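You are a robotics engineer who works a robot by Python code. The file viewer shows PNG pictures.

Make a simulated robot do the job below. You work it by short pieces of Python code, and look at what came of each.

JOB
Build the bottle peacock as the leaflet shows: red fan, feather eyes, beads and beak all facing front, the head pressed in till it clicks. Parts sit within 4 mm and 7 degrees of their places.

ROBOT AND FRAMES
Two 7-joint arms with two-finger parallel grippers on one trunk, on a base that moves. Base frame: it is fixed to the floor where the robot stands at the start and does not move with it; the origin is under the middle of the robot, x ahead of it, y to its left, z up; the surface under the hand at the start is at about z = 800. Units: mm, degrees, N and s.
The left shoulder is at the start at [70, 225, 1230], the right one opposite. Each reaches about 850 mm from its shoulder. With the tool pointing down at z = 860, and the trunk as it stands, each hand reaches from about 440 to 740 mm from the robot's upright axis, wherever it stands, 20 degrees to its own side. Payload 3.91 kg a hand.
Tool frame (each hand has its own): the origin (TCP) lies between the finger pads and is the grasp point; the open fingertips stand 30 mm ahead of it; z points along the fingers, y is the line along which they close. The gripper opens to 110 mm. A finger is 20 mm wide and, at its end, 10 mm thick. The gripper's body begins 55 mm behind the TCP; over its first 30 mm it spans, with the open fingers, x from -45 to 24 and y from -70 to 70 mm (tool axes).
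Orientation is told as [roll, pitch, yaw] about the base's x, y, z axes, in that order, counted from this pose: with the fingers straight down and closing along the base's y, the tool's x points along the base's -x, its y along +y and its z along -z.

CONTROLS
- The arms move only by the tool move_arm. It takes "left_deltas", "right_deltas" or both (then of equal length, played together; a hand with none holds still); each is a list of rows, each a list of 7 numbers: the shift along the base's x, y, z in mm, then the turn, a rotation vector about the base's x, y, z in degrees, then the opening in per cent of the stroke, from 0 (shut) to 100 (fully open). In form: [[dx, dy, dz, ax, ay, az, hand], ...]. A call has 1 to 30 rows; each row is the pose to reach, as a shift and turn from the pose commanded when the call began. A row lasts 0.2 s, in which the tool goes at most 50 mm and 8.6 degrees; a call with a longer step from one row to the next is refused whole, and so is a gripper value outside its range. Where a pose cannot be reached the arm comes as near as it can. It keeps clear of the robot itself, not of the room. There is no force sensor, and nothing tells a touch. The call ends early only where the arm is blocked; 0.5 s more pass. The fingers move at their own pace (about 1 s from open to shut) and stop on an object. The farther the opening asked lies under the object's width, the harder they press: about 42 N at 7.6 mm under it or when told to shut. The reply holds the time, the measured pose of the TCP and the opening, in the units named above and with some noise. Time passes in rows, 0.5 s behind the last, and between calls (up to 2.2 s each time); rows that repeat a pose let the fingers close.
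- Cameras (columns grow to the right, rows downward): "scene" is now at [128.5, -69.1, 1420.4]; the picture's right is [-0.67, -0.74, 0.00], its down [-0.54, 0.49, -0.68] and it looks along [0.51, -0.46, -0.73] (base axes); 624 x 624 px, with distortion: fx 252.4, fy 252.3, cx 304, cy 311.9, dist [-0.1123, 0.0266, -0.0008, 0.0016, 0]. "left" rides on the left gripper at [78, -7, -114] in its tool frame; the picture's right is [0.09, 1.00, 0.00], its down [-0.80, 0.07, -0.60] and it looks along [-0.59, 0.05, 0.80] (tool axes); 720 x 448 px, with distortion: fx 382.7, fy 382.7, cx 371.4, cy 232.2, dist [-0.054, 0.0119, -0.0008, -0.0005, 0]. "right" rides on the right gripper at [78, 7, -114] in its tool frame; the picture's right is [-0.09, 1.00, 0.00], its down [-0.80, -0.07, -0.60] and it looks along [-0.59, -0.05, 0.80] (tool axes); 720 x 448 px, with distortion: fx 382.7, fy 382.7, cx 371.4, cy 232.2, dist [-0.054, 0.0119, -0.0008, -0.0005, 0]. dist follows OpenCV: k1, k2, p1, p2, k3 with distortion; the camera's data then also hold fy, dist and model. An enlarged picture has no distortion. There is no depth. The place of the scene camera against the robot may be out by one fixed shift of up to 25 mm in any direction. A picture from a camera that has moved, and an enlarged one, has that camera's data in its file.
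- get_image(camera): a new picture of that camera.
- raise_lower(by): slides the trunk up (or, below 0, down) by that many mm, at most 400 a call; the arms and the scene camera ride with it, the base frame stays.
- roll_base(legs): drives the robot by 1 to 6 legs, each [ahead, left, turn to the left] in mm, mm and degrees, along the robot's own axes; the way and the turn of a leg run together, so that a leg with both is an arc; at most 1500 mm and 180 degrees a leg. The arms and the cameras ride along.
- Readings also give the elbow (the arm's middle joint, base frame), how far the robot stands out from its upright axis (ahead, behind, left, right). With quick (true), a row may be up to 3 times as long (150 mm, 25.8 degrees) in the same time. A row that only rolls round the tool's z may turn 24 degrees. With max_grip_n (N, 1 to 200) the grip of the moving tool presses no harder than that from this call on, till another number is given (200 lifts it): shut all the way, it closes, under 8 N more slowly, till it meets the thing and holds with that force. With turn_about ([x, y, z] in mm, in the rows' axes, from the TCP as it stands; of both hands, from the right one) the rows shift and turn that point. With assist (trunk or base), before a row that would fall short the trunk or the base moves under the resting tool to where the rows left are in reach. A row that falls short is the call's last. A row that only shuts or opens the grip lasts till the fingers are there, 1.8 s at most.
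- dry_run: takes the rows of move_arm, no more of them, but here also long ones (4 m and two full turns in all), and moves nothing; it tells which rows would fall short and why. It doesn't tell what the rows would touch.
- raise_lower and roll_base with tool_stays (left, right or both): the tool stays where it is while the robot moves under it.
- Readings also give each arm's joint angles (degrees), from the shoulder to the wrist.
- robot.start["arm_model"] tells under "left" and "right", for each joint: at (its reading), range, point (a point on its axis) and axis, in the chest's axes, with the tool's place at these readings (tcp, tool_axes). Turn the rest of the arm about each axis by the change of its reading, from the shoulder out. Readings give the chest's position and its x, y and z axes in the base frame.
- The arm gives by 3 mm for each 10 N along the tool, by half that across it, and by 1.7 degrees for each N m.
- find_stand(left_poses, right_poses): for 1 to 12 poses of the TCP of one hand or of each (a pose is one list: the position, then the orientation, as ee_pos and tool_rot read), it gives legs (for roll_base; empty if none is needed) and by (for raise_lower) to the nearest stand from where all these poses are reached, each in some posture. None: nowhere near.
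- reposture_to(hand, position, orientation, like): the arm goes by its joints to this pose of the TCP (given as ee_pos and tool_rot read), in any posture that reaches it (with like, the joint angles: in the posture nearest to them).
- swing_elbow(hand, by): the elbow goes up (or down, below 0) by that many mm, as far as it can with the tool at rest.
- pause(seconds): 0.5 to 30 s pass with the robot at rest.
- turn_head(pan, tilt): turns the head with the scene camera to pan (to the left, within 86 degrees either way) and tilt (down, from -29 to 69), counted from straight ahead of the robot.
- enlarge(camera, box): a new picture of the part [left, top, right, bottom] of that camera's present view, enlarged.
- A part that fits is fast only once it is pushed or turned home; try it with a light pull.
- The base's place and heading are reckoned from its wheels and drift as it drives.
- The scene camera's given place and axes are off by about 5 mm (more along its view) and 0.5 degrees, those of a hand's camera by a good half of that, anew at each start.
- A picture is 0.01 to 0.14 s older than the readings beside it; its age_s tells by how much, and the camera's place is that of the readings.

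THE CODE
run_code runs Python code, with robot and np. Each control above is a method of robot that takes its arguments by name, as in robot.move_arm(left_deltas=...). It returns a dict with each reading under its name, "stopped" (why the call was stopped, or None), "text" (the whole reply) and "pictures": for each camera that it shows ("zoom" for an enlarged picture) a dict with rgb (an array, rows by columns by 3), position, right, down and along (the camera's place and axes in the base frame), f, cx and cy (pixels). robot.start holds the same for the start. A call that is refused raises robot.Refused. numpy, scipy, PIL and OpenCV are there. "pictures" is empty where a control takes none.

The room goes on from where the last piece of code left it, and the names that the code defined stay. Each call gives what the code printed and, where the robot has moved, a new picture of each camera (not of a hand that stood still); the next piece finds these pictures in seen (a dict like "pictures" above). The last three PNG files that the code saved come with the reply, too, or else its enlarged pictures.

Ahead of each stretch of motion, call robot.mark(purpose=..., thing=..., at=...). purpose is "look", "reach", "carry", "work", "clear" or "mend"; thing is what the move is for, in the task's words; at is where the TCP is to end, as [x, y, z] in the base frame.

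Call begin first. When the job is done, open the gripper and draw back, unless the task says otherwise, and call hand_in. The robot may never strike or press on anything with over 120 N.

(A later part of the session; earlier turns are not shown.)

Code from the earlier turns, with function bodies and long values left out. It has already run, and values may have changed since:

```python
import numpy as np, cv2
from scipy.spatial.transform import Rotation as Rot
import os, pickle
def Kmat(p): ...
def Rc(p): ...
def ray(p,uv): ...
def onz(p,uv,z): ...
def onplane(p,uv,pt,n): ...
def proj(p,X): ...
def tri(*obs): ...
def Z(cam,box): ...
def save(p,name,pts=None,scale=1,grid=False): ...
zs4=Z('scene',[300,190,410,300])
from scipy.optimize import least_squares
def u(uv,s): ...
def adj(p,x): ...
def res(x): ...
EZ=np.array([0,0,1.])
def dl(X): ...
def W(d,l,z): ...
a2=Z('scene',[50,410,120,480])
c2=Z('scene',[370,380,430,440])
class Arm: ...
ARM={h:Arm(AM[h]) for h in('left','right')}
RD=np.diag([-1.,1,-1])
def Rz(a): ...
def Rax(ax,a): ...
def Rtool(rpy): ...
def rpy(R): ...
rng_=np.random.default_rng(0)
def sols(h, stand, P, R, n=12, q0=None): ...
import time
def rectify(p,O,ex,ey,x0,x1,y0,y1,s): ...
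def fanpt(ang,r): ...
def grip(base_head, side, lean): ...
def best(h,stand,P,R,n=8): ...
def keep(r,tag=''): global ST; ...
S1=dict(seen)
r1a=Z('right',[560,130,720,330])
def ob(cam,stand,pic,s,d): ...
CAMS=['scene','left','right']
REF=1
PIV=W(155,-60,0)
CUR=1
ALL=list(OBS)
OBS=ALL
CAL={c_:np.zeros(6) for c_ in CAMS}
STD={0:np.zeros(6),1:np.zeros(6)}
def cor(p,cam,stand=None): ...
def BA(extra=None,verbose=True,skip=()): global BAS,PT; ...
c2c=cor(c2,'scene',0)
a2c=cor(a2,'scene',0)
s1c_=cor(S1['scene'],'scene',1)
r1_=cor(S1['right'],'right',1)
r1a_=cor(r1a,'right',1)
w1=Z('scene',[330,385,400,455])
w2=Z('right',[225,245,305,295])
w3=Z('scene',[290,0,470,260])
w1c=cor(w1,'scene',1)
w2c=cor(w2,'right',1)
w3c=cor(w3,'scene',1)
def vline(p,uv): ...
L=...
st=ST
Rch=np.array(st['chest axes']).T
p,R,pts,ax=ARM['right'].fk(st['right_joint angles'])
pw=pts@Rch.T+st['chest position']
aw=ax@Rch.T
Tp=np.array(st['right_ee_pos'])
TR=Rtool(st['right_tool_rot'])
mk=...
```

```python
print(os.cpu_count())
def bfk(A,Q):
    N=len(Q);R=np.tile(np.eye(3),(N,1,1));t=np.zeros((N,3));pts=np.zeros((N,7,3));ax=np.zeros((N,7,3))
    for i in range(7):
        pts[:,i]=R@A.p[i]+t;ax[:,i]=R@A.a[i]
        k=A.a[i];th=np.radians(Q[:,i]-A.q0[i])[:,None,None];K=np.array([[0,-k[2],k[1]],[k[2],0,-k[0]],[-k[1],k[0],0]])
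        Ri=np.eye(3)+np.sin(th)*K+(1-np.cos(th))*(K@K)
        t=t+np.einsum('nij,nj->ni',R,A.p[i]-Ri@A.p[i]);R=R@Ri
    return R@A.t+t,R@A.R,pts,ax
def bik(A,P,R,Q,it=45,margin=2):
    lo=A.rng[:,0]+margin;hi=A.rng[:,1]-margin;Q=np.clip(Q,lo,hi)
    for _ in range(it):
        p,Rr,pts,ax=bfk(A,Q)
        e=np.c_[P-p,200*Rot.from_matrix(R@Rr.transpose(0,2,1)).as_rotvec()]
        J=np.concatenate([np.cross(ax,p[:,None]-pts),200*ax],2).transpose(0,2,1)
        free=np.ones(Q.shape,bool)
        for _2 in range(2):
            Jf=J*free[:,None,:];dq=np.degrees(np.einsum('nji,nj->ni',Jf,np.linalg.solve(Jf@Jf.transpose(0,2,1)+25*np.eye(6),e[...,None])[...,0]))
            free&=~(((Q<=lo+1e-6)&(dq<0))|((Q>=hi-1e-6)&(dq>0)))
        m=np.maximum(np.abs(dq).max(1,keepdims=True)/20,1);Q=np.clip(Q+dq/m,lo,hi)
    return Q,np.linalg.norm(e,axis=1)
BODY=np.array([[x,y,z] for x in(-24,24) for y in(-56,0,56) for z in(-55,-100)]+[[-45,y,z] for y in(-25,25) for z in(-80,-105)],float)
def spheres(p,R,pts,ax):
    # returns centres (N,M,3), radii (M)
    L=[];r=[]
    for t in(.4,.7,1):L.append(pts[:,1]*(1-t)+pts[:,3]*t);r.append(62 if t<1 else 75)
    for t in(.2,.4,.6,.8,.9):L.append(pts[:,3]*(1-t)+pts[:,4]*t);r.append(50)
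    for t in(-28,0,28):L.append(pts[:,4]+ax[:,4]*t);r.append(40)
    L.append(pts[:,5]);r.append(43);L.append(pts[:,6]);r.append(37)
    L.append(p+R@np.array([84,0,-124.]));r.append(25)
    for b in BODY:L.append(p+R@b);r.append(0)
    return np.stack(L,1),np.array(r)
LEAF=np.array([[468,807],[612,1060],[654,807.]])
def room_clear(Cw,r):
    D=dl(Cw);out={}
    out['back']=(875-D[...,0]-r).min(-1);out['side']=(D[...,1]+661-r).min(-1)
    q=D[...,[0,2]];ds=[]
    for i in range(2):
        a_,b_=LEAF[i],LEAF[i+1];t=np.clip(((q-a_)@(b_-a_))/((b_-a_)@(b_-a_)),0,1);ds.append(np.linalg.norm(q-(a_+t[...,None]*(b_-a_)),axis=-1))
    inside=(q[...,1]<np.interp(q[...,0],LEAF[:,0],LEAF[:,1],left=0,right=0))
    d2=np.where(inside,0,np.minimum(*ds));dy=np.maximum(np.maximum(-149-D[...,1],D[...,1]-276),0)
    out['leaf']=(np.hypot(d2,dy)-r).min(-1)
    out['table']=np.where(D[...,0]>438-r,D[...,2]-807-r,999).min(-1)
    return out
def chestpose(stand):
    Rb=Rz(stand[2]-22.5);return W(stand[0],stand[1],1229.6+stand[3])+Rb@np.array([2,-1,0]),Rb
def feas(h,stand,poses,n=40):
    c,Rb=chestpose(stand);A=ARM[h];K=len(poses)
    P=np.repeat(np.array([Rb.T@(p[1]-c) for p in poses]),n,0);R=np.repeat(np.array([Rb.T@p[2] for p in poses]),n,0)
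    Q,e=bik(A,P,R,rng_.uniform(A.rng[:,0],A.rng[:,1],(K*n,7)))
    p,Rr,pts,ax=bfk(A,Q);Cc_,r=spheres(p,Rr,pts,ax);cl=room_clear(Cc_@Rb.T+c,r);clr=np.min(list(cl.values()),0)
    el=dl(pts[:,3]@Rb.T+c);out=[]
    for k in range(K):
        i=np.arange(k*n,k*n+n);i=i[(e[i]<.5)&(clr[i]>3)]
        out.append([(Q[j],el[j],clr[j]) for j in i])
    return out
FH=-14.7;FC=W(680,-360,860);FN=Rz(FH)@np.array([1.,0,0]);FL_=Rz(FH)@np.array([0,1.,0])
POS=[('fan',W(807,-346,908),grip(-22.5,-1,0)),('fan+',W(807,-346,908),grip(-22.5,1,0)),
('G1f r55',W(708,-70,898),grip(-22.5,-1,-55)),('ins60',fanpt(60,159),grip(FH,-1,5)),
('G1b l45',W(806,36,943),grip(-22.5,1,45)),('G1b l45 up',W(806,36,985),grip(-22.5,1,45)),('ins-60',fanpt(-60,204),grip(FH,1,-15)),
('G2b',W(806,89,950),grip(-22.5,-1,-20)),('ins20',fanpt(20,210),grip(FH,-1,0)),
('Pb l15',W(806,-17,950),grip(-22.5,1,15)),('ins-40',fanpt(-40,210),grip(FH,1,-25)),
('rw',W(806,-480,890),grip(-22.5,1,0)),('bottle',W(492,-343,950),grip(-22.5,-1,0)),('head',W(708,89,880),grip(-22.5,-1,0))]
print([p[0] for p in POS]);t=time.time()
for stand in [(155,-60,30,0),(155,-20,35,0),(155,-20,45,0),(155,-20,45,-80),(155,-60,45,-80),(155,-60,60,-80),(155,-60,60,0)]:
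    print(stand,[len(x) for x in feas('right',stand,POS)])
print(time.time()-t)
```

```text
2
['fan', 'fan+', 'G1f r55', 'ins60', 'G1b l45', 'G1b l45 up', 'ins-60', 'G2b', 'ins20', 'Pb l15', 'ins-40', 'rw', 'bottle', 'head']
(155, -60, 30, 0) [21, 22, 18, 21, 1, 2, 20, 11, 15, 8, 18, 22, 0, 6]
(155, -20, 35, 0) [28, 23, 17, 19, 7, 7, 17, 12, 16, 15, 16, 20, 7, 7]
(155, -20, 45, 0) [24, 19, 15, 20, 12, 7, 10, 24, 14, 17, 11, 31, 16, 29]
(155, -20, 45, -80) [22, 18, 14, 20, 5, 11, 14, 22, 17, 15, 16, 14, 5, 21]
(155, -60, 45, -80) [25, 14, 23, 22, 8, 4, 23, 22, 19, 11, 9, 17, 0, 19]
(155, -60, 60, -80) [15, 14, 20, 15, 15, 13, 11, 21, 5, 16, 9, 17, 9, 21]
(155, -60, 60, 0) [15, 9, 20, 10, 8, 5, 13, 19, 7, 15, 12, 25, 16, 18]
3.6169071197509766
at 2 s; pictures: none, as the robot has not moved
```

```python
for stand in [(155,-20,40,0)]:
    F_=feas('right',stand,POS,n=80)
    for p_,s_ in zip(POS,F_):
        print(p_[0]);last=[]
        for q,el,c_ in sorted(s_,key=lambda x:-x[1][2]):
            if any(np.abs(q-l).max()<30 for l in last):continue
            last.append(q);print('    ',q.round(0),el.round(0),round(c_))
```

```text
fan
     [-39. 133. -48.  85.   6.  37.  70.] [ 599. -241. 1373.] 12
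     [141.  47. 131.  85.   7.  37.  71.] [ 600. -238. 1372.] 12
     [-22. 122. -42.  84. -24.  35.  50.] [ 572. -304. 1361.] 12
     [159.  59. 139.  84. -26.  35.  49.] [ 571. -307. 1360.] 12
     [120.  38. 121.  81.  42.  30.  95.] [ 632. -168. 1336.] 12
     [-63. 143. -60.  81.  47.  28.  98.] [ 636. -160. 1327.] 12
     [  5. 106. -41.  78. -57.  23.  28.] [ 545. -365. 1302.] 12
     [ 35.  99. -59.  75. -70.  13.  20.] [ 536. -383. 1263.] 12
     [ 95.  31. 106.  73.  74.   9. 115.] [ 650. -118. 1248.] 12
     [ 84.  97. -97.  72. -78.   5.  15.] [ 530. -389. 1231.] 12
fan+
     [ 144.   49.  133.   85.    1.   37. -113.] [ 594. -252. 1373.] 12
     [ -37.  132.  -48.   85.    4.   37. -111.] [ 597. -246. 1373.] 12
     [ -20.  121.  -41.   84.  -27.   34. -132.] [ 570. -310. 1358.] 12
     [-55. 140. -56.  83.  34.  33. -91.] [ 625. -184. 1350.] 12
     [112.  35. 117.  79.  54.  25. -78.] [ 641. -147. 1311.] 12
     [  48.   98.  -68.   74.  -72.   11. -161.] [ 534. -385. 1253.] 12
     [  97.   98. -108.   71.  -80.    2. -166.] [ 529. -390. 1222.] 12
G1f r55
     [129.  53. 144. 102.  59.  22.  86.] [ 619. -246. 1325.] 15
     [-52. 127. -36. 102.  60.  22.  87.] [ 621. -241. 1324.] 15
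     [165.  71. 134. 106.  24.  33.  70.] [ 563. -346. 1308.] 15
     [-15. 109. -47. 106.  24.  33.  70.] [ 563. -346. 1308.] 15
     [ 21. 103. -71. 107.   6.  34.  61.] [ 532. -382. 1280.] 15
     [  58.  102. -100.  107.   -7.   34.   54.] [ 511. -401. 1252.] 15
     [  90.  105. -123.  106.  -20.   33.   47.] [ 492. -413. 1220.] 15
     [-63.  68.  41. 105. -37.  30.  38.] [ 468. -418. 1170.] 15
     [ 121.  114. -141.  105.  -41.   29.   37.] [ 464. -417. 1159.] 15
     [-30.  47.  36. 100. -72.  15.  23.] [ 434. -376. 1054.] 15
     [ 152.  135. -143.   99.  -76.   13.   21.] [ 432. -368. 1042.] 15
ins60
     [157.  27. 136. 128.  -7.  16.  70.] [ 534. -188. 1466.] 28
     [-14. 145. -42. 128. -20.  15.  65.] [ 524. -242. 1457.] 28
     [126.   3. 121. 127.  39.  12.  87.] [ 560.  -12. 1399.] 28
     [ 31. 116. -54. 125. -65.   4.  50.] [ 491. -392. 1335.] 28
     [ 70. 109. -81. 123. -82.  -3.  46.] [ 481. -417. 1262.] 28
     [ 94.  -9.  99. 123.  76.  -1.  98.] [ 563.   65. 1247.] 28
G1b l45
     [104. -16. 145.  66.   9.  72. -47.] [ 523.   93. 1286.] 13
     [ 98. -16. 129.  59.  49.  69. -16.] [ 530.   93. 1259.] 13
     [ 90. -11. 116.  43.  80.  64.  11.] [ 554.   75. 1225.] 13
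G1b l45 up
     [109. -18. 142.  69.  16.  73. -44.] [ 512.   94. 1309.] 13
     [ 96. -13. 116.  48.  82.  65.   9.] [ 545.   81. 1251.] 13
ins-60
     [  11.  119.  -93.   68.   -1.   64. -149.] [ 507. -373. 1355.] 34
     [ -12.  112. -100.   57.   58.   57. -105.] [ 546. -356. 1323.] 26
     [ 168.   68.   80.   57.   58.   57. -105.] [ 547. -356. 1322.] 26
     [ 35. 113. -88.  57. -58.  57. 168.] [ 491. -401. 1313.] 34
G2b
     [-49. 145.   6.  90.  -9.  31. 100.] [ 613. -150. 1378.] 13
     [120.   2. 145.  85.  52.  20. 139.] [ 568.    9. 1367.] 13
     [-59. 128.  35.  87. -40.  25.  80.] [ 632. -209. 1317.] 13
     [ 121.   52. -145.   87.  -40.   25.   80.] [ 632. -209. 1317.] 13
     [ 99. -13. 111.  77.  82.  -5. 157.] [ 543.   80. 1273.] 13
     [ 102.   59. -113.   83.  -59.   16.   68.] [ 639. -230. 1257.] 13
     [ 78.  60. -78.  80. -73.   4.  59.] [ 638. -233. 1200.] 10
ins20
     [168.  13. 115. 124.   7.  39.  61.] [ 457. -167. 1511.] 128
     [ 24. 145. -52. 122. -50.  33.  40.] [ 406. -344. 1451.] 128
     [121.   5.  89. 119.  72.  26.  84.] [ 576.  -19. 1383.] 128
     [ 51. 128. -54. 118. -82.  22.  31.] [ 412. -417. 1348.] 128
Pb l15
     [121.  -5. 145.  88.  25.  43. -51.] [ 543.   36. 1371.] 13
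     [ -57.  145.   23.   82.  -63.   29. -105.] [ 626. -133. 1350.] 13
     [ 117.   41. -145.   79.  -73.   22. -111.] [ 637. -153. 1325.] 13
     [107. -15. 121.  83.  58.  33. -31.] [ 528.   83. 1307.] 13
ins-40
     [  10.  124.  -97.   70.   29.   74. -125.] [ 495. -364. 1381.] 45
     [  19.  125.  -86.   70.  -28.   74. -167.] [ 478. -378. 1376.] 45
     [   5.  119. -103.   62.   61.   71.  -99.] [ 514. -366. 1357.] 27
     [ 25. 120. -81.  63. -57.  71. 170.] [ 484. -388. 1352.] 45
rw
     [ -35.  114.  -54.   63.    2.   46. -125.] [ 586. -316. 1314.] 13
     [ 153.   68.  127.   63.  -11.   46. -135.] [ 576. -330. 1312.] 13
     [ 128.   62.  123.   61.   30.   44. -103.] [ 607. -290. 1300.] 13
     [ -11.  105.  -49.   59.  -39.   41. -157.] [ 559. -356. 1291.] 13
     [-60. 119. -58.  58.  41.  40. -94.] [ 615. -280. 1287.] 13
     [104.  60. 119.  50.  61.  30. -77.] [ 626. -267. 1254.] 13
     [ 109.   94. -129.   42.  -75.   14.  170.] [ 544. -378. 1217.] 13
     [-64.  86.  45.  41. -76.  13. 169.] [ 544. -378. 1215.] 13
     [ 77.  58. 105.  36.  82.  -0. -55.] [ 627. -261. 1195.] 6
     [  22.   52.   49.   37.   81. -101.  -16.] [ 569. -285. 1076.] 7
     [  15.   54.   85.   38.  -80. -102.  123.] [ 548. -313. 1075.] 13
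     [  15.   42.   82.   57.  -44. -104.   89.] [ 534. -276. 1030.] 13
     [  11.   42.   62.   59.   37. -104.   25.] [ 526. -280. 1025.] 13
     [  12.   39.   74.   63.   -9. -104.   61.] [ 521. -270. 1015.] 13
bottle
     [158.  28.  87. 142.  24.  10.  42.] [ 526. -209. 1468.] 164
     [118.  29.  91. 140.  61.   4.  50.] [ 626. -130. 1351.] 164
head
     [-63. 145.  31.  97. -45.  17.  97.] [ 634. -123. 1329.] 19
     [ 114.   38. -145.   96.  -49.   15.   95.] [ 639. -133. 1318.] 19
     [ 79.  51. -91.  90. -81.  -7.  79.] [ 647. -186. 1193.] 19
at 2 s; pictures: none, as the robot has not moved
```

```python
def tcp(G,R,ahead): return G-ahead*R[:,2]
def mk(name,G,R,ahead=10): return (name,tcp(G,R,ahead),R,G)
POS=[mk('fan',W(807,-346,905),grip(-22.5,-1,0)),
mk('G1f',W(708,-70,898),grip(-22.5,-1,-45),20),mk('i60',fanpt(60,159),grip(FH,-1,15),20),
mk('G2b',W(806,89,943),grip(-22.5,-1,-10)),mk('i20',fanpt(20,204),grip(FH,-1,10)),
mk('G1b',W(806,36,891),grip(-22.5,1,35),20),mk('G1b^',W(806,36,931),grip(-22.5,1,35),20),mk('i-60',fanpt(-60,152),grip(FH,1,-25),20),
mk('G2f',W(708,-17,943),grip(-22.5,1,0)),mk('i-20',fanpt(-20,204),grip(FH,1,-20)),
mk('Pb',W(806,-17,943),grip(-22.5,1,15)),mk('i-40',fanpt(-40,204),grip(FH,1,-25)),
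mk('Pf',W(708,36,943),grip(-22.5,1,-10)),mk('i40',fanpt(40,204),grip(FH,1,30)),
mk('rw',W(806,-480,880),grip(-22.5,1,0)),mk('bot',W(492,-343,945),grip(-22.5,-1,0)),mk('head',W(708,89,870),grip(-22.5,1,0))]
def segd(C_,a_,b_):
    t=np.clip(((C_-a_)@(b_-a_))/((b_-a_)@(b_-a_)),0,1);return np.linalg.norm(C_-(a_+t[...,None]*(b_-a_)),axis=-1)
def occl(stand,q,target):
    c,Rb=chestpose(stand);cam=c+Rb@np.array([125.5,-67.4,190])+np.array([0,10,-8])
    p,Rr,pts,ax=bfk(ARM['right'],q[None]);pts=pts[0]@Rb.T+c
    Cs=np.array([pts[1]*(1-t)+pts[3]*t for t in np.linspace(0,1,7)]+[pts[3]*(1-t)+pts[4]*t for t in np.linspace(0,1,7)]);rr=np.array([75,65,58,55,55,55,60]+[60,52,50,48,45,42,45])
    return (segd(Cs,cam,target)-rr).min()
def branch(q): return 'A' if q[1]>90 and abs(q[2])<110 else ('C' if q[1]<=90 and q[2]<0 else 'B')
def margin(q): r_=ARM['right'].rng;return np.min(np.r_[q-r_[:,0],r_[:,1]-q])
def table(stand,n=60):
    F_=feas('right',stand,POS,n=n);s=''
    for p_,S_ in zip(POS,F_):
        s+=' '+p_[0]+':'
        for br in 'AC':
            m=[margin(x[0]) for x in S_ if branch(x[0])==br and x[1][2]>1150+stand[3]]
            s+=(br+str(int(max(m)))) if m else ''
        if p_[0] in('i-60','i60'):
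            tg=fanpt(int(p_[0][1:]),73);o=[occl(stand,x[0],tg) for x in S_ if branch(x[0])=='A']
            if o:s+='(%d..%d)'%(min(o),max(o))
    print(stand,s)
for l0 in (-60,0,60,140):
  for hd in (10,20,30,40):
    table((155,l0,hd,-30))
```

```text
(155, -60, 10, -30)  fan:C14 G1f:A2C44 i60:A2C10(100..101) G2b: i20:A6C4 G1b: G1b^: i-60:A19C2(85..92) G2f:C14 i-20:A10 Pb:C5 i-40:A8 Pf:C14 i40:C3 rw:C6 bot:A2 head:C9
(155, -60, 20, -30)  fan:A11C11 G1f:A12C35 i60:A9C6(79..84) G2b:C18 i20:A8 G1b: G1b^:C5 i-60:A22(57..65) G2f:C8 i-20:A4 Pb:C2 i-40:A16 Pf:C24 i40: rw:A9C3 bot: head:C20
(155, -60, 30, -30)  fan:A26C6 G1f:A33C35 i60:A13(56..56) G2b:C16 i20:A9 G1b: G1b^: i-60:A21(31..37) G2f:A6C14 i-20:A11 Pb:C2 i-40:A14 Pf:A2C20 i40:A2 rw:A27 bot: head:C16
(155, -60, 40, -30)  fan:A19 G1f:A29 i60:A10(27..27) G2b:A4C10 i20:A9 G1b: G1b^: i-60:A25(6..7) G2f:A7C7 i-20:A4 Pb:A2C5 i-40:A18 Pf:A17C16 i40:A5 rw:A24 bot: head:C8
(155, 0, 10, -30)  fan:C4 G1f:A6C36 i60:A2C6(91..95) G2b:C15 i20:A8 G1b: G1b^: i-60:A19(82..84) G2f:C19 i-20:A8 Pb:C2 i-40:A15 Pf:C22 i40:C2 rw: bot:A7 head:C16
(155, 0, 20, -30)  fan:A13C8 G1f:A19C41 i60:A14C2(69..72) G2b:C19 i20:A12 G1b: G1b^: i-60:A24(56..57) G2f:A2C17 i-20:A8 Pb:C3 i-40:A21 Pf:C22 i40:A2 rw:A5C4 bot:A4 head:C20
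(155, 0, 30, -30)  fan:A20C2 G1f:A36 i60:A18(44..44) G2b:C10 i20:A10 G1b: G1b^: i-60:A30(28..28) G2f:A12C12 i-20:A6 Pb:C6 i-40:A25 Pf:A7C17 i40:A7 rw:A22C3 bot:A2 head:C13
(155, 0, 40, -30)  fan:A30 G1f:A32 i60:A12(13..14) G2b:A12C12 i20:A6 G1b: G1b^: i-60:A33(0..0) G2f:A21C6 i-20:A12 Pb:A2C2 i-40:A26 Pf:A27C6 i40:A2 rw:A31 bot: head:A4C10
(155, 60, 10, -30)  fan:C9 G1f:A4C40 i60:A11C5(82..89) G2b:C21 i20:A12 G1b: G1b^:C2 i-60:A7C4(73..76) G2f:C16 i-20:A11 Pb:C3 i-40:A20 Pf:C22 i40:A2 rw: bot:A14 head:C22
(155, 60, 20, -30)  fan:A13C9 G1f:A27C39 i60:A12(59..62) G2b:C15 i20:A13 G1b: G1b^: i-60:A26C7(45..50) G2f:A7C15 i-20:A13 Pb:C2 i-40:A28 Pf:A2C15 i40:A6 rw: bot:A12 head:C17
(155, 60, 30, -30)  fan:A30C2 G1f:A39 i60:A10(33..33) G2b:A6C11 i20:A10 G1b: G1b^: i-60:A32C12(16..22) G2f:A20C8 i-20:A17 Pb:A2C2 i-40:A27 Pf:A6C15 i40:A8 rw:A9 bot: head:A2C19
(155, 60, 40, -30)  fan:A32 G1f:A30 i60:A17(3..3) G2b:A20C14 i20:A6 G1b: G1b^: i-60:A14(-11..-6) G2f:A18 i-20:A19 Pb:A6C2 i-40:A24 Pf:A24C2 i40:A9 rw:A33C2 bot:A5 head:A15C8
(155, 140, 10, -30)  fan:C2 G1f:A13C31 i60:A16C2(70..79) G2b:C15 i20:A10 G1b: G1b^: i-60: G2f:A4C13 i-20:A21 Pb:C6 i-40: Pf:A3C21 i40:A6 rw: bot:A21 head:C7
(155, 140, 20, -30)  fan:A8C8 G1f:A41C31 i60:A14(46..51) G2b:A2C15 i20:A15 G1b: G1b^: i-60: G2f:A16C7 i-20:A26 Pb:C5 i-40: Pf:A13C16 i40:A10 rw: bot:A12 head:C9
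(155, 140, 30, -30)  fan:A26C3 G1f:A41 i60:A16(22..22) G2b:A15C14 i20:A12 G1b: G1b^: i-60: G2f:A24C2 i-20:A24 Pb:A8C2 i-40: Pf:A27C7 i40:A10 rw: bot:A3 head:A12C15
(155, 140, 40, -30)  fan:A34 G1f:A27 i60:A14(-5..-5) G2b:A24C2 i20:A6 G1b: G1b^:A2 i-60: G2f:A20 i-20:A25 Pb:A17 i-40: Pf:A25 i40:A9 rw: bot:A3 head:A25C4
at 2 s; pictures: none, as the robot has not moved
```

```python
for dz in (60,150):
 for l0 in (0,80,160):
  for hd in (25,35,45):
    table((160,l0,hd,dz),n=50)
for dz in (-30,80):
 for l0 in (260,360):
  for hd in (15,30):
    table((160,l0,hd,dz),n=50)
```

```text
(160, 0, 25, 60)  fan:A5C8 G1f:A2C47 i60:A20C4(50..53) G2b:C16 i20:A5 G1b: G1b^: i-60:A31C4(35..35) G2f:A2C12 i-20:A17 Pb:C9 i-40:A28 Pf:C26 i40:A8 rw:C6 bot:A9 head:C10
(160, 0, 35, 60)  fan:A28C17 G1f:A41 i60:A9(24..24) G2b:C14 i20:A19 G1b: G1b^: i-60:A34C2(5..5) G2f:A12C15 i-20:A15 Pb:C11 i-40:A32 Pf:A9C21 i40:A5 rw:A2C7 bot:A7 head:C16
(160, 0, 45, 60)  fan:A40 G1f:A38 i60:A12(-5..-5) G2b:A10C2 i20:A12 G1b:C2 G1b^: i-60:C4 G2f:A4C8 i-20:A18 Pb:A8C9 i-40:A6 Pf:A26C12 i40:A13 rw:A38C2 bot:A12 head:C18
(160, 80, 25, 60)  fan:A2C18 G1f:A12C50 i60:A27(34..38) G2b:C23 i20:A19 G1b: G1b^: i-60: G2f:A7C10 i-20:A22 Pb:C9 i-40:A32C12 Pf:A7C22 i40:A12 rw: bot:A14 head:C18
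(160, 80, 35, 60)  fan:A26C18 G1f:A46 i60:A25(7..8) G2b:A7C24 i20:A17 G1b:C3 G1b^: i-60:C17 G2f:A23C13 i-20:A23 Pb:A2C5 i-40:A21C4 Pf:A15C19 i40:A18 rw: bot:A12 head:C21
(160, 80, 45, 60)  fan:A43 G1f:A37 i60:A18(-22..-21) G2b:A20C21 i20:A8 G1b:C2 G1b^: i-60: G2f:A21 i-20:A22 Pb:A17C2 i-40:A3 Pf:A28 i40:A14 rw: bot:A23 head:A9C21
(160, 160, 25, 60)  fan:C13 G1f:A52 i60:A28(17..26) G2b:A2C8 i20:A22 G1b:C2 G1b^:C2 i-60: G2f:A18C2 i-20:A34C3 Pb:C2 i-40: Pf:A16C22 i40:A19 rw: bot:A15 head:C19
(160, 160, 35, 60)  fan:A6C18 G1f:A43 i60:A28(-14..-3) G2b:A14C22 i20:A17 G1b:C4 G1b^:C2 i-60: G2f:A18 i-20:A31C2 Pb:A9C3 i-40: Pf:A26 i40:A16 rw: bot:A22 head:A2C16
(160, 160, 45, 60)  fan:A45C18 G1f:A39 i60:A18(-51..-32) G2b:A37C16 i20:A8 G1b:C4 G1b^:A2 i-60: G2f:A28 i-20:A2 Pb:A19C2 i-40: Pf:A27 i40:A14 rw: bot:A20 head:A20C19
(160, 0, 25, 150)  fan:C29 G1f:C53 i60:A2C15(46..51) G2b:C24 i20:A13 G1b: G1b^: i-60:C3 G2f:C16 i-20:A25 Pb:C13 i-40:A26C2 Pf:C18 i40:A5C4 rw: bot:A19 head:C5
(160, 0, 35, 150)  fan:C32 G1f:C55 i60:A16C14(22..24) G2b:C21 i20:A26 G1b: G1b^: i-60:A31C26(3..3) G2f:C18 i-20:A16 Pb:C12 i-40:A41 Pf:C31 i40:A13 rw:C7 bot:A18 head:C24
(160, 0, 45, 150)  fan:A47 G1f:A52 i60:A28(-3..-3) G2b:C20 i20:A22 G1b: G1b^:C2 i-60:C5 G2f:A5C22 i-20:A32 Pb:C4 i-40: Pf:A2C29 i40:A21 rw:C26 bot:A21 head:C27
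(160, 80, 25, 150)  fan:C10 G1f:C60 i60:A8C16(29..36) G2b:C29 i20:A20 G1b: G1b^: i-60: G2f:C19 i-20:A28 Pb:C10 i-40:C12 Pf:C29 i40:A12C2 rw: bot:A28 head:C29
(160, 80, 35, 150)  fan:C10 G1f:C59 i60:A34(2..7) G2b:C26 i20:A27 G1b: G1b^:C2 i-60: G2f:A3C25 i-20:A37 Pb:C16 i-40:C22 Pf:A3C28 i40:A19 rw: bot:A29 head:C25
(160, 80, 45, 150)  fan:C47 G1f:A46 i60:A33(-21..-21) G2b:C29 i20:A17 G1b:C9 G1b^:C6 i-60: G2f:A20C26 i-20: Pb:C3 i-40: Pf:A20C35 i40:A17 rw: bot:A34 head:C33
(160, 160, 25, 150)  fan: G1f:C59 i60:A22(11..23) G2b:C31 i20:A31 G1b: G1b^: i-60: G2f:A2C15 i-20:A20C3 Pb:C16 i-40: Pf:A2C27 i40:A16 rw: bot:A29 head:C29
(160, 160, 35, 150)  fan:C11 G1f:C58 i60:A40(-17..-6) G2b:C32 i20:A26 G1b:C4 G1b^:C7 i-60: G2f:A14C25 i-20:A12C12 Pb:C12 i-40: Pf:A13C32 i40:A29 rw: bot:A35 head:C27
(160, 160, 45, 150)  fan: G1f:A3C38 i60:A33(-36..-36) G2b:A9C33 i20:A17 G1b:C8 G1b^:C8 i-60: G2f:A38 i-20:A4C2 Pb:A4C16 i-40: Pf:A37 i40:A27 rw: bot:A24 head:C30
(160, 260, 15, -30)  fan: G1f:A29C10 i60:A13(39..53) G2b:A4C17 i20:A17 G1b:C2 G1b^: i-60: G2f:A21C4 i-20: Pb:A2C4 i-40: Pf:A22C13 i40:A15 rw: bot:A20 head:A2C14
(160, 260, 30, -30)  fan: G1f:A38 i60:A20(6..12) G2b:A27C9 i20:A14 G1b:A2 G1b^:A2 i-60: G2f:A21 i-20: Pb:A15 i-40: Pf:A16 i40:A10 rw: bot:A21 head:A27C2
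(160, 360, 15, -30)  fan: G1f:A17C2 i60:A25(21..48) G2b:A11C9 i20:A21 G1b:C2 G1b^: i-60: G2f:A19C2 i-20: Pb:A7C6 i-40: Pf:A20C3 i40:A10 rw: bot:A28 head:A14C10
(160, 360, 30, -30)  fan: G1f:A34 i60:A23(-47..11) G2b:A24C3 i20:A19 G1b:A8 G1b^:A10 i-60: G2f:A23 i-20: Pb:A22 i-40: Pf:A26 i40:A7 rw: bot:A21 head:A30
(160, 260, 15, 80)  fan: G1f:C36 i60:A28C10(26..43) G2b:C20 i20:A24 G1b:C4 G1b^:C3 i-60: G2f:A3C14 i-20: Pb:C14 i-40: Pf:A11C15 i40:A7 rw: bot:A32 head:C7
(160, 260, 30, 80)  fan: G1f:A51 i60:A33(-28..0) G2b:A11C18 i20:A25 G1b:C3 G1b^:C3 i-60: G2f:A36 i-20: Pb:A8C6 i-40: Pf:A36 i40:A20 rw: bot:A32 head:A6C23
(160, 360, 15, 80)  fan: G1f:C23 i60:A24C15(-4..37) G2b:C18 i20:A23C2 G1b:C2 G1b^:C6 i-60: G2f:A12C12 i-20: Pb:C14 i-40: Pf:A17C11 i40:A4 rw: bot:A40 head:C20
(160, 360, 30, 80)  fan: G1f:C36 i60:A32(-35..-4) G2b:A19C18 i20:A30 G1b:C8 G1b^:C2 i-60: G2f:A24 i-20: Pb:A12C9 i-40: Pf:A25 i40:A5 rw: bot:A17 head:A19C24
at 2 s; pictures: none, as the robot has not moved
```

```python
POS_ALL=POS
POS=[mk('G1f_l35',W(708,-70,891),grip(-22.5,1,35),20),mk('^',W(708,-70,935),grip(-22.5,1,35),20),mk('G1b_l35',W(806,36,891),grip(-22.5,1,35),20),mk('^',W(806,36,935),grip(-22.5,1,35),20),mk('G1b_l35(-1)',W(806,36,891),grip(-22.5,-1,35),20)]
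for dz in (-80,0,100):
  for l0,hd in [(0,30),(0,45),(60,35),(60,50),(60,65),(140,50),(140,65),(220,45),(220,60)]:
    table((160,l0,hd,dz),n=120)
POS=POS_ALL
```

```text
(160, 0, 30, -80)  G1f_l35: ^: G1b_l35: ^: G1b_l35(-1):
(160, 0, 45, -80)  G1f_l35:A4 ^:A2 G1b_l35: ^: G1b_l35(-1):
(160, 60, 35, -80)  G1f_l35:A2 ^: G1b_l35: ^: G1b_l35(-1):
(160, 60, 50, -80)  G1f_l35:A8 ^:A5 G1b_l35:A3 ^: G1b_l35(-1):A3
(160, 60, 65, -80)  G1f_l35:A12 ^:A8 G1b_l35:A13 ^:A9 G1b_l35(-1):A13
(160, 140, 50, -80)  G1f_l35:A14 ^:A8 G1b_l35:A6 ^:A5 G1b_l35(-1):A8
(160, 140, 65, -80)  G1f_l35:A13 ^:A6 G1b_l35:A13 ^:A12 G1b_l35(-1):A12
(160, 220, 45, -80)  G1f_l35:A14 ^:A9 G1b_l35:A11 ^:A8 G1b_l35(-1):A8
(160, 220, 60, -80)  G1f_l35:A12 ^:A7 G1b_l35:A17 ^:A11 G1b_l35(-1):A14
(160, 0, 30, 0)  G1f_l35:C2 ^: G1b_l35: ^: G1b_l35(-1):
(160, 0, 45, 0)  G1f_l35:A6 ^:A6 G1b_l35: ^: G1b_l35(-1):
(160, 60, 35, 0)  G1f_l35:A2 ^:A4 G1b_l35: ^: G1b_l35(-1):
(160, 60, 50, 0)  G1f_l35:A6 ^:A11 G1b_l35: ^:A4 G1b_l35(-1):
(160, 60, 65, 0)  G1f_l35:A18 ^:A15 G1b_l35:A8 ^:A14 G1b_l35(-1):A14
(160, 140, 50, 0)  G1f_l35:A21 ^:A15 G1b_l35:A9 ^:A10 G1b_l35(-1):A9
(160, 140, 65, 0)  G1f_l35:A23 ^:A16 G1b_l35:A22 ^:A19 G1b_l35(-1):A21
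(160, 220, 45, 0)  G1f_l35:A18 ^:A16 G1b_l35:A11 ^:A11 G1b_l35(-1):A10
(160, 220, 60, 0)  G1f_l35:A24 ^:A16 G1b_l35:A17 ^:A20 G1b_l35(-1):A16
(160, 0, 30, 100)  G1f_l35:C5 ^:C4 G1b_l35: ^: G1b_l35(-1):
(160, 0, 45, 100)  G1f_l35:C5 ^:C3 G1b_l35:C3 ^: G1b_l35(-1):C2
(160, 60, 35, 100)  G1f_l35:C5 ^:C3 G1b_l35:C2 ^:C2 G1b_l35(-1):C3
(160, 60, 50, 100)  G1f_l35:C4 ^:A8 G1b_l35:C6 ^:C3 G1b_l35(-1):C4
(160, 60, 65, 100)  G1f_l35:A18 ^:A23 G1b_l35:C4 ^:A4 G1b_l35(-1):C5
(160, 140, 50, 100)  G1f_l35:A5C2 ^:A20 G1b_l35:C6 ^:C2 G1b_l35(-1):C6
(160, 140, 65, 100)  G1f_l35:A31 ^:A29 G1b_l35:A2 ^:A12 G1b_l35(-1):A2
(160, 220, 45, 100)  G1f_l35:A12C6 ^:A25 G1b_l35:C3 ^: G1b_l35(-1):C3
(160, 220, 60, 100)  G1f_l35:A38 ^:A32 G1b_l35:A5 ^:A21 G1b_l35(-1):A7
at 2 s; pictures: none, as the robot has not moved
```

```python
def occl(stand,q,target,pan=-20):
    c,Rb=chestpose(stand);cam=c+Rb@np.array([50.6+100.8*np.cos(np.radians(pan)),100.8*np.sin(np.radians(pan)),190])+np.array([0,10,-8])
    p,Rr,pts,ax=bfk(ARM['right'],q[None]);pts=pts[0]@Rb.T+c
    Cs=np.array([pts[1]*(1-t)+pts[3]*t for t in np.linspace(0,1,7)]+[pts[3]*(1-t)+pts[4]*t for t in np.linspace(0,1,7)]);rr=np.array([75,65,58,55,55,55,60]+[60,52,50,48,45,42,45])
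    return (segd(Cs,cam,target)-rr).min()
POS=[p for p in POS_ALL if not p[0].startswith('G1b')]
for dz in (-40,0,40):
  for l0,hd in [(20,36),(20,42),(50,36),(50,42),(70,40)]:
    table((162,l0,hd,dz),n=100)
def rows_to(h,P,R,g,cur=None):
    st=cur or ST
    P0=np.array(st[h+'_ee_pos']);R0=Rtool(st[h+'_tool_rot'])
    return [*map(float,P-P0),*map(float,np.degrees(Rot.from_matrix(R@R0.T).as_rotvec())),float(g)]
print(robot.dry_run(right_deltas=[rows_to('right',W(700,-346,1050),grip(-22.5,-1,0),50),rows_to('right',W(807,-346,920),grip(-22.5,-1,0),50)])['text'])
```

```text
(162, 20, 36, -40)  fan:A30 G1f:A32 i60:A14(34..34) G2b:A11C18 i20:A8 i-60:A32(16..16) G2f:A16C7 i-20:A11 Pb:A2C4 i-40:A27 Pf:A23C10 i40:A7 rw:A28C2 bot: head:A4C16
(162, 20, 42, -40)  fan:A27 G1f:A29 i60:A14(13..13) G2b:A19C14 i20:A5 i-60:A18(-4..-4) G2f:A20 i-20:A11 Pb:A11 i-40:A24 Pf:A22C5 i40:A6 rw:A32 bot:A3 head:A12C13
(162, 50, 36, -40)  fan:A31 G1f:A34 i60:A16(27..27) G2b:A14C16 i20:A8 i-60:A32(9..12) G2f:A22C3 i-20:A15 Pb:A7C3 i-40:A27 Pf:A27C11 i40:A2 rw:A32C10 bot: head:A10C14
(162, 50, 42, -40)  fan:A24 G1f:A26 i60:A14(6..6) G2b:A23C13 i20:A4 i-60:A18C3(-9..-7) G2f:A20 i-20:A17 Pb:A12 i-40:A25 Pf:A24C2 i40:A5 rw:A38C10 bot:A6 head:A17C13
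(162, 70, 40, -40)  fan:A30 G1f:A28 i60:A15(9..9) G2b:A22C7 i20:A5 i-60:A12C5(-5..-3) G2f:A19 i-20:A18 Pb:A9 i-40:A22 Pf:A20C2 i40:A7 rw:A27C2 bot:A7 head:A17C14
(162, 20, 36, 0)  fan:A34 G1f:A35 i60:A16(33..33) G2b:A8C18 i20:A12 i-60:A37(13..13) G2f:A23C6 i-20:A14 Pb:A2C5 i-40:A26 Pf:A23C15 i40:A8 rw:A24C7 bot: head:A2C19
(162, 20, 42, 0)  fan:A34 G1f:A33 i60:A15(12..12) G2b:A16C18 i20:A7 i-60:A16C2(-7..-7) G2f:A24C4 i-20:A13 Pb:A12C4 i-40:A24 Pf:A27C12 i40:A11 rw:A34 bot:A6 head:A9C18
(162, 50, 36, 0)  fan:A34 G1f:A37 i60:A18(26..26) G2b:A10C19 i20:A11 i-60:A35C4(8..8) G2f:A24C7 i-20:A18 Pb:A7C3 i-40:A30 Pf:A28C15 i40:A8 rw:A22C5 bot:A2 head:A5C16
(162, 50, 42, 0)  fan:A36 G1f:A31 i60:A17(5..5) G2b:A20C17 i20:A7 i-60:A7C11(-11..-11) G2f:A23 i-20:A17 Pb:A16C3 i-40:A17 Pf:A24C8 i40:A10 rw:A35C4 bot:A11 head:A12C16
(162, 70, 40, 0)  fan:A37 G1f:A32 i60:A18(8..8) G2b:A18C17 i20:A9 i-60:A3C5(-7..-7) G2f:A20 i-20:A21 Pb:A13C3 i-40:A25 Pf:A25C8 i40:A10 rw:A29C4 bot:A10 head:A12C15
(162, 20, 36, 40)  fan:A38 G1f:A39 i60:A20(33..33) G2b:A4C21 i20:A16 i-60:A42C5(11..11) G2f:A18C14 i-20:A18 Pb:A2C6 i-40:A34 Pf:A18C21 i40:A12 rw:A12C11 bot:A4 head:C15
(162, 20, 42, 40)  fan:A39 G1f:A37 i60:A18(13..13) G2b:A12C20 i20:A12 i-60:C8 G2f:A28C3 i-20:A21 Pb:A8C6 i-40:A29 Pf:A28C18 i40:A12 rw:A31C2 bot:A11 head:A3C8
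(162, 50, 36, 40)  fan:A39 G1f:A41 i60:A21(26..26) G2b:A6C22 i20:A12 i-60:A36C15(6..6) G2f:A24C10 i-20:A18 Pb:A5C8 i-40:A34 Pf:A23C19 i40:A5 rw: bot:A7 head:C19
(162, 50, 42, 40)  fan:A40 G1f:A37 i60:A20(6..6) G2b:A14C20 i20:A10 i-60:A3C5(-14..-14) G2f:A25C5 i-20:A24 Pb:A12C5 i-40:A18C4 Pf:A27C15 i40:A13 rw:A21C6 bot:A14 head:A7C22
(162, 70, 40, 40)  fan:A40 G1f:A38 i60:A21(8..8) G2b:A15C17 i20:A9 i-60:A2C9(-10..-10) G2f:A28C5 i-20:A25 Pb:A10C3 i-40:A15 Pf:A29C15 i40:A13 rw:C9 bot:A14 head:A4C20
right hand would fall short: row 2 (row 2: joint 1, 2 at its end (1 is at the shoulder); short by 94.0 mm and 0.0 degrees; another posture of the arm reaches the last pose; with assist the robot looks for a place from which the rows are in reach)
at 2 s; pictures: scene
```

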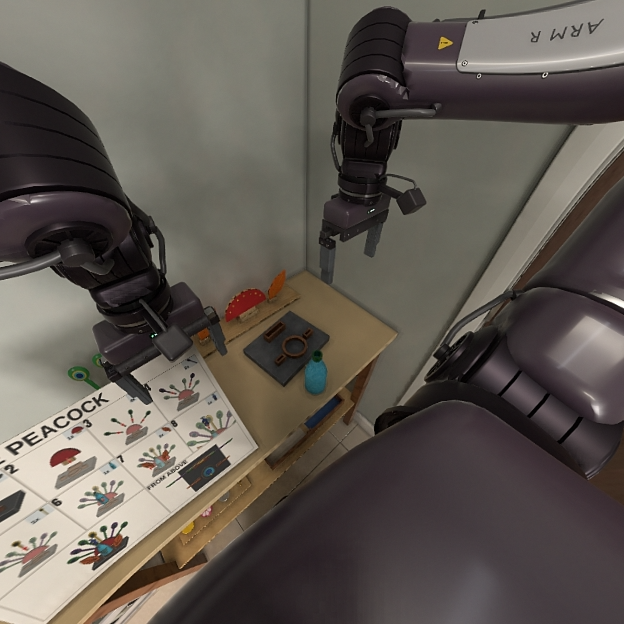

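```python
def base_of(st):
    x,y,h=st['robot x, y, heading'];return np.array([x,y,0.]),Rz(h)
def emu(stand,way,h='right'):
    b0,R0=base_of(ST);b1=W(stand[0],stand[1],stand[3]);R1=Rz(stand[2]-22.5);rows=[]
    for P,R in way:
        rows.append(rows_to(h,R0@R1.T@(P-b1)+b0,R0@R1.T@R,50))
    return robot.dry_run(**{h+'_deltas':rows})['text']
PD={p[0]:p for p in POS_ALL}
def up(name,dz): p=PD[name];return (p[1]+EZ*dz,p[2])
def at(name): return up(name,0)
mid_=(W(700,-250,1080),grip(-22.5,-1,0))
back_=(W(700,-250,1100),Rz(-22.5+180)@RD)
for stand in [(162,40,38,0),(162,30,35,0)]:
    print(stand)
    print(' fan,G1f',emu(stand,[up('fan',120),at('fan'),up('fan',60),(fanpt(0,50),grip(FH,-1,0)),mid_,up('G1f',80),at('G1f'),up('G1f',60),at('i60')]))
    print(' G2b',emu(stand,[mid_,up('G2b',80),at('G2b'),up('G2b',170),up('i20',60),at('i20')]))
    print(' +1',emu(stand,[mid_,back_,up('G2f',80),at('G2f'),up('G2f',170),up('i-20',60),at('i-20'),at('i-60')]))
    print(' Pb',emu(stand,[mid_,back_,up('Pb',80),at('Pb'),up('Pb',170),up('i-40',100),at('i-40')]))
    print(' Pf',emu(stand,[mid_,back_,up('Pf',80),at('Pf'),up('Pf',170),up('i40',50),at('i40')]))
    print(' rest',emu(stand,[mid_,up('bot',60),at('bot'),mid_,back_,up('rw',100),at('rw'),up('rw',250),up('head',200),at('head')]))
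for stand in [(162,60,65,0),(162,100,65,0),(162,140,60,0)]:
    print(stand,emu(stand,[mid_,back_,up('G1b',100),at('G1b'),up('G1b',100)]))
```

```text
(162, 40, 38, 0)
 fan,G1f every row is in reach
 G2b every row is in reach
 +1 right hand would fall short: row 3, 4, 5, 6 (row 3: joint 5, 7 at its end (1 is at the shoulder); short by 65.0 mm and 72.0 degrees; another posture of the arm reaches the last pose; with assist the robot looks for a place from which the rows are in reach)
 Pb right hand would fall short: row 3, 4, 5, 6 (row 3: joint 5, 7 at its end (1 is at the shoulder); short by 69.0 mm and 70.0 degrees; another posture of the arm reaches the last pose; with assist the robot looks for a place from which the rows are in reach)
 Pf right hand would fall short: row 3, 4, 5, 6, 7 (row 3: joint 5, 7 at its end (1 is at the shoulder); short by 78.0 mm and 71.0 degrees; another posture of the arm reaches the last pose; with assist the robot looks for a place from which the rows are in reach)
 rest right hand would fall short: row 2, 3, 4, 7, 9, 10 (row 2: joint 2, 5 at its end (1 is at the shoulder); short by 92.0 mm and 0.0 degrees; another posture of the arm reaches the last pose; with assist the robot looks for a place from which the rows are in reach)
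(162, 30, 35, 0)
 fan,G1f every row is in reach
 G2b every row is in reach
 +1 right hand would fall short: row 3, 4, 5, 6 (row 3: joint 5, 7 at its end (1 is at the shoulder); short by 66.0 mm and 74.0 degrees; another posture of the arm reaches the last pose; with assist the robot looks for a place from which the rows are in reach)
 Pb right hand would fall short: row 3, 4, 5, 6 (row 3: joint 5, 7 at its end (1 is at the shoulder); short by 70.0 mm and 71.0 degrees; another posture of the arm reaches the last pose; with assist the robot looks for a place from which the rows are in reach)
 Pf right hand would fall short: row 3, 4, 5, 6, 7 (row 3: joint 5, 7 at its end (1 is at the shoulder); short by 79.0 mm and 73.0 degrees; another posture of the arm reaches the last pose; with assist the robot looks for a place from which the rows are in reach)
 rest right hand would fall short: row 2, 3, 4, 7, 9, 10 (row 2: joint 2, 5 at its end (1 is at the shoulder); short by 63.0 mm and 0.0 degrees; another posture of the arm reaches the last pose; with assist the robot looks for a place from which the rows are in reach)
(162, 60, 65, 0) right hand would fall short: row 1, 2, 3, 4, 5 (row 1: joint 2, 5 at its end (1 is at the shoulder); short by 264.0 mm and 14.0 degrees; another posture of the arm reaches the last pose; with assist the robot looks for a place from which the rows are in reach)
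(162, 100, 65, 0) right hand would fall short: row 1, 2, 3, 4, 5 (row 1: joint 2, 5 at its end (1 is at the shoulder); short by 309.0 mm and 15.0 degrees; another posture of the arm reaches the last pose; with assist the robot looks for a place from which the rows are in reach)
(162, 140, 60, 0) right hand would fall short: row 1, 2, 3, 4, 5 (row 1: joint 2, 5 at its end (1 is at the shoulder); short by 288.0 mm and 17.0 degrees; another posture of the arm reaches the last pose; with assist the robot looks for a place from which the rows are in reach)
at 2 s; pictures: scene
```

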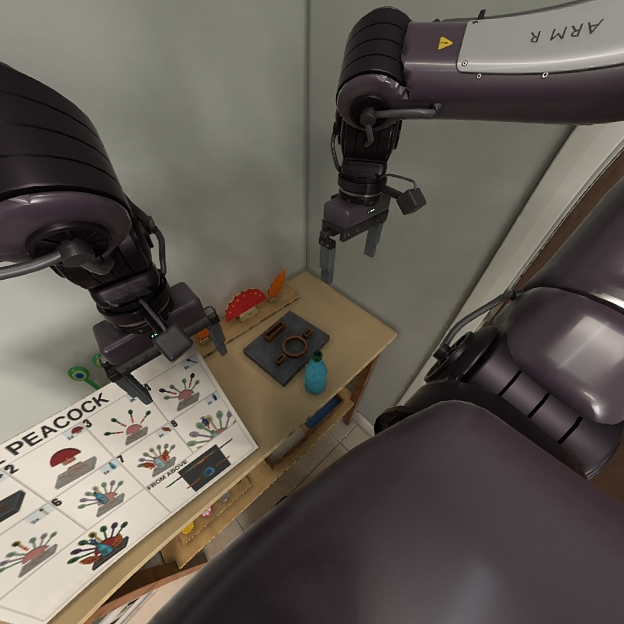

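```python
def unwrap(rows):
    prev=np.zeros(3)
    for r_ in rows:
        v=np.array(r_[3:6]);n_=np.linalg.norm(v)
        if n_>1:
            alt=v*(1-360/n_)
            if np.linalg.norm(alt-prev)<np.linalg.norm(v-prev):v=alt
        r_[3:6]=map(float,v);prev=v
    return rows
def emu(stand,way,h='right'):
    b0,R0=base_of(ST);b1=W(stand[0],stand[1],stand[3]);R1=Rz(stand[2]-22.5);rows=[]
    for P,R in way:
        rows.append(rows_to(h,R0@R1.T@(P-b1)+b0,R0@R1.T@R,50))
    return robot.dry_run(**{h+'_deltas':unwrap(rows)})['text']
back2=(W(700,-200,1100),grip(-22.5,1,0))
for stand in [(162,40,38,0),(162,30,35,0)]:
    print(stand)
    print(' +1',emu(stand,[mid_,back_,back2,up('G2f',80),at('G2f'),up('G2f',170),up('i-20',60),at('i-20'),at('i-60')]))
    print(' Pb',emu(stand,[mid_,back_,back2,up('Pb',80),at('Pb'),up('Pb',170),up('i-40',100),at('i-40')]))
    print(' Pf',emu(stand,[mid_,back_,back2,up('Pf',80),at('Pf'),up('Pf',170),up('i40',50),at('i40')]))
    print(' rest',emu(stand,[mid_,back_,back2,up('rw',100),at('rw'),up('rw',250),up('head',200),at('head')]))
m2=W(720,50,1100)
for stand in [(162,40,65,0),(162,60,65,0),(162,100,65,0),(162,140,60,0),(162,40,75,0)]:
    print(stand,emu(stand,[(m2,grip(-22.5,-1,0)),(m2,back_[1]),(m2,back2[1]),up('G1b',100),at('G1b'),up('G1b',100)]))
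```

```text
(162, 40, 38, 0)
 +1 every row is in reach
 Pb every row is in reach
 Pf every row is in reach
 rest every row is in reach
(162, 30, 35, 0)
 +1 every row is in reach
 Pb right hand would fall short: row 6 (row 6: joint 2, 5 at its end (1 is at the shoulder); short by 20.0 mm and 0.0 degrees; another posture of the arm reaches the last pose; with assist the robot looks for a place from which the rows are in reach)
 Pf every row is in reach
 rest every row is in reach
(162, 40, 65, 0) every row is in reach
(162, 60, 65, 0) every row is in reach
(162, 100, 65, 0) every row is in reach
(162, 140, 60, 0) every row is in reach
(162, 40, 75, 0) every row is in reach
at 2 s; pictures: scene
```

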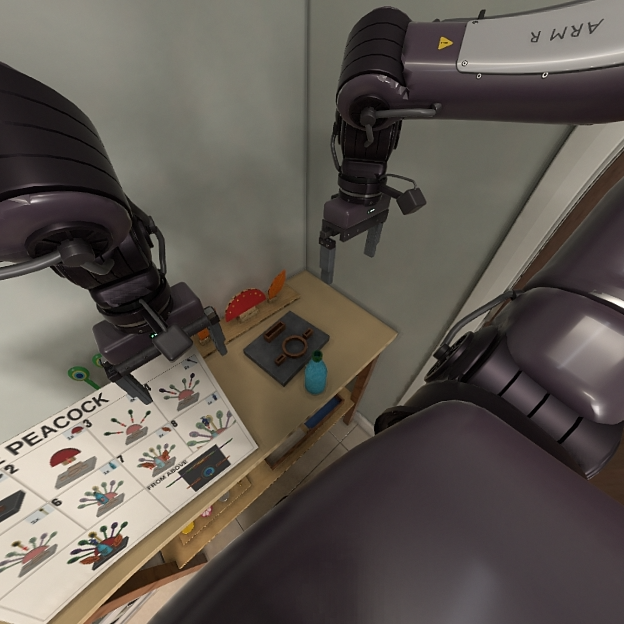

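```python
def leg_to(d,l,hrel):
    b0,R0=base_of(ST);th=hrel-22.5-ST['robot x, y, heading'][2]
    D=R0.T@(W(d,l,0)-b0);t=np.radians(th/2);v=Rz(-th/2)@D/(np.sin(t)/t if abs(t)>1e-6 else 1)
    return [float(v[0]),float(v[1]),float(th)]
lg=leg_to(160,40,38);print(lg)
robot.mark(purpose='reach',thing='red fan',at=[float(v) for v in W(807,-346,915)])
r=keep(robot.roll_base(legs=[lg]),'roll2')
```

```text
[34.182436279259974, 96.52434645050388, 37.8]
roll2 stopped: None | t 4.8 | base [163.0, -24.2, 15.0] chest [167.0, -20.4, 1228.7]
   left [536.0, 26.8, 1123.0] [0.0, 0.1, 14.9] gap 110.2 q [129.4, 6.3, -99.4, 102.7, -75.8, 37.0, -172.1] elbow dl [ 256.56  414.1  1418.7 ]
   right [594.7, -293.8, 1161.0] [0.1, 0.1, 14.9] gap 110.1 q [8.8, 128.0, 9.2, 121.0, -83.9, 41.6, 123.5] elbow dl [ 486.48 -284.7  1416.4 ]
at 5 s; pictures: scene, right, left
```

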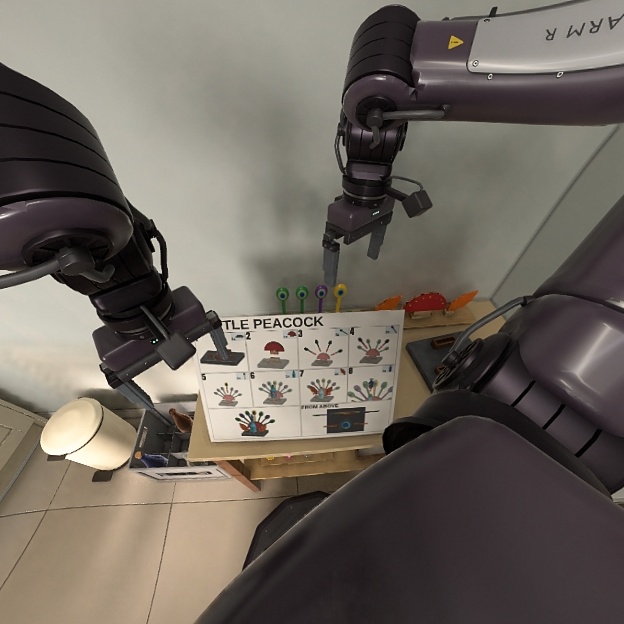

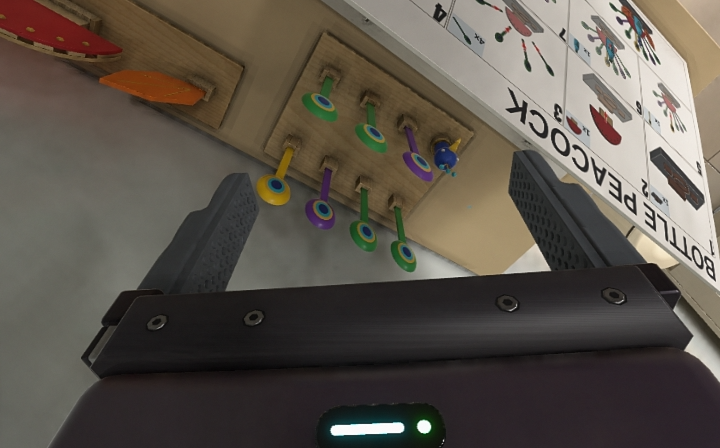

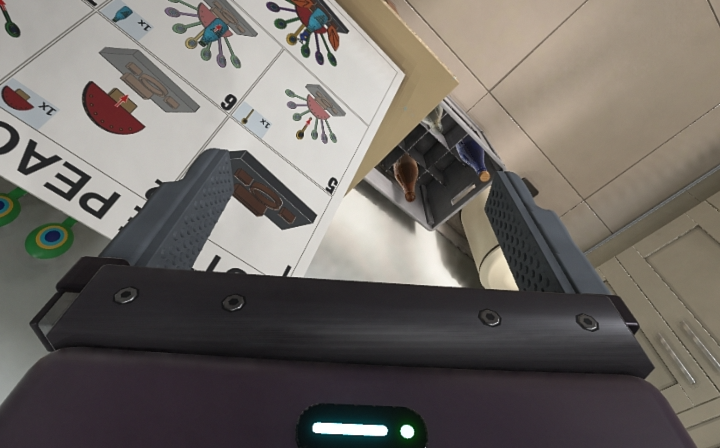

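```python
S2=dict(seen);STD[2]=np.zeros(6)
r2a=Z('right',[245,55,485,280]); r2b=Z('right',[400,110,490,190]); r2c=Z('right',[0,0,250,135])
save(r2a,'a.png',scale=2.5);save(r2b,'b.png',scale=1.5);save(r2c,'c.png',scale=2)
```

```text
at 5 s; pictures: a.png, b.png, c.png
```

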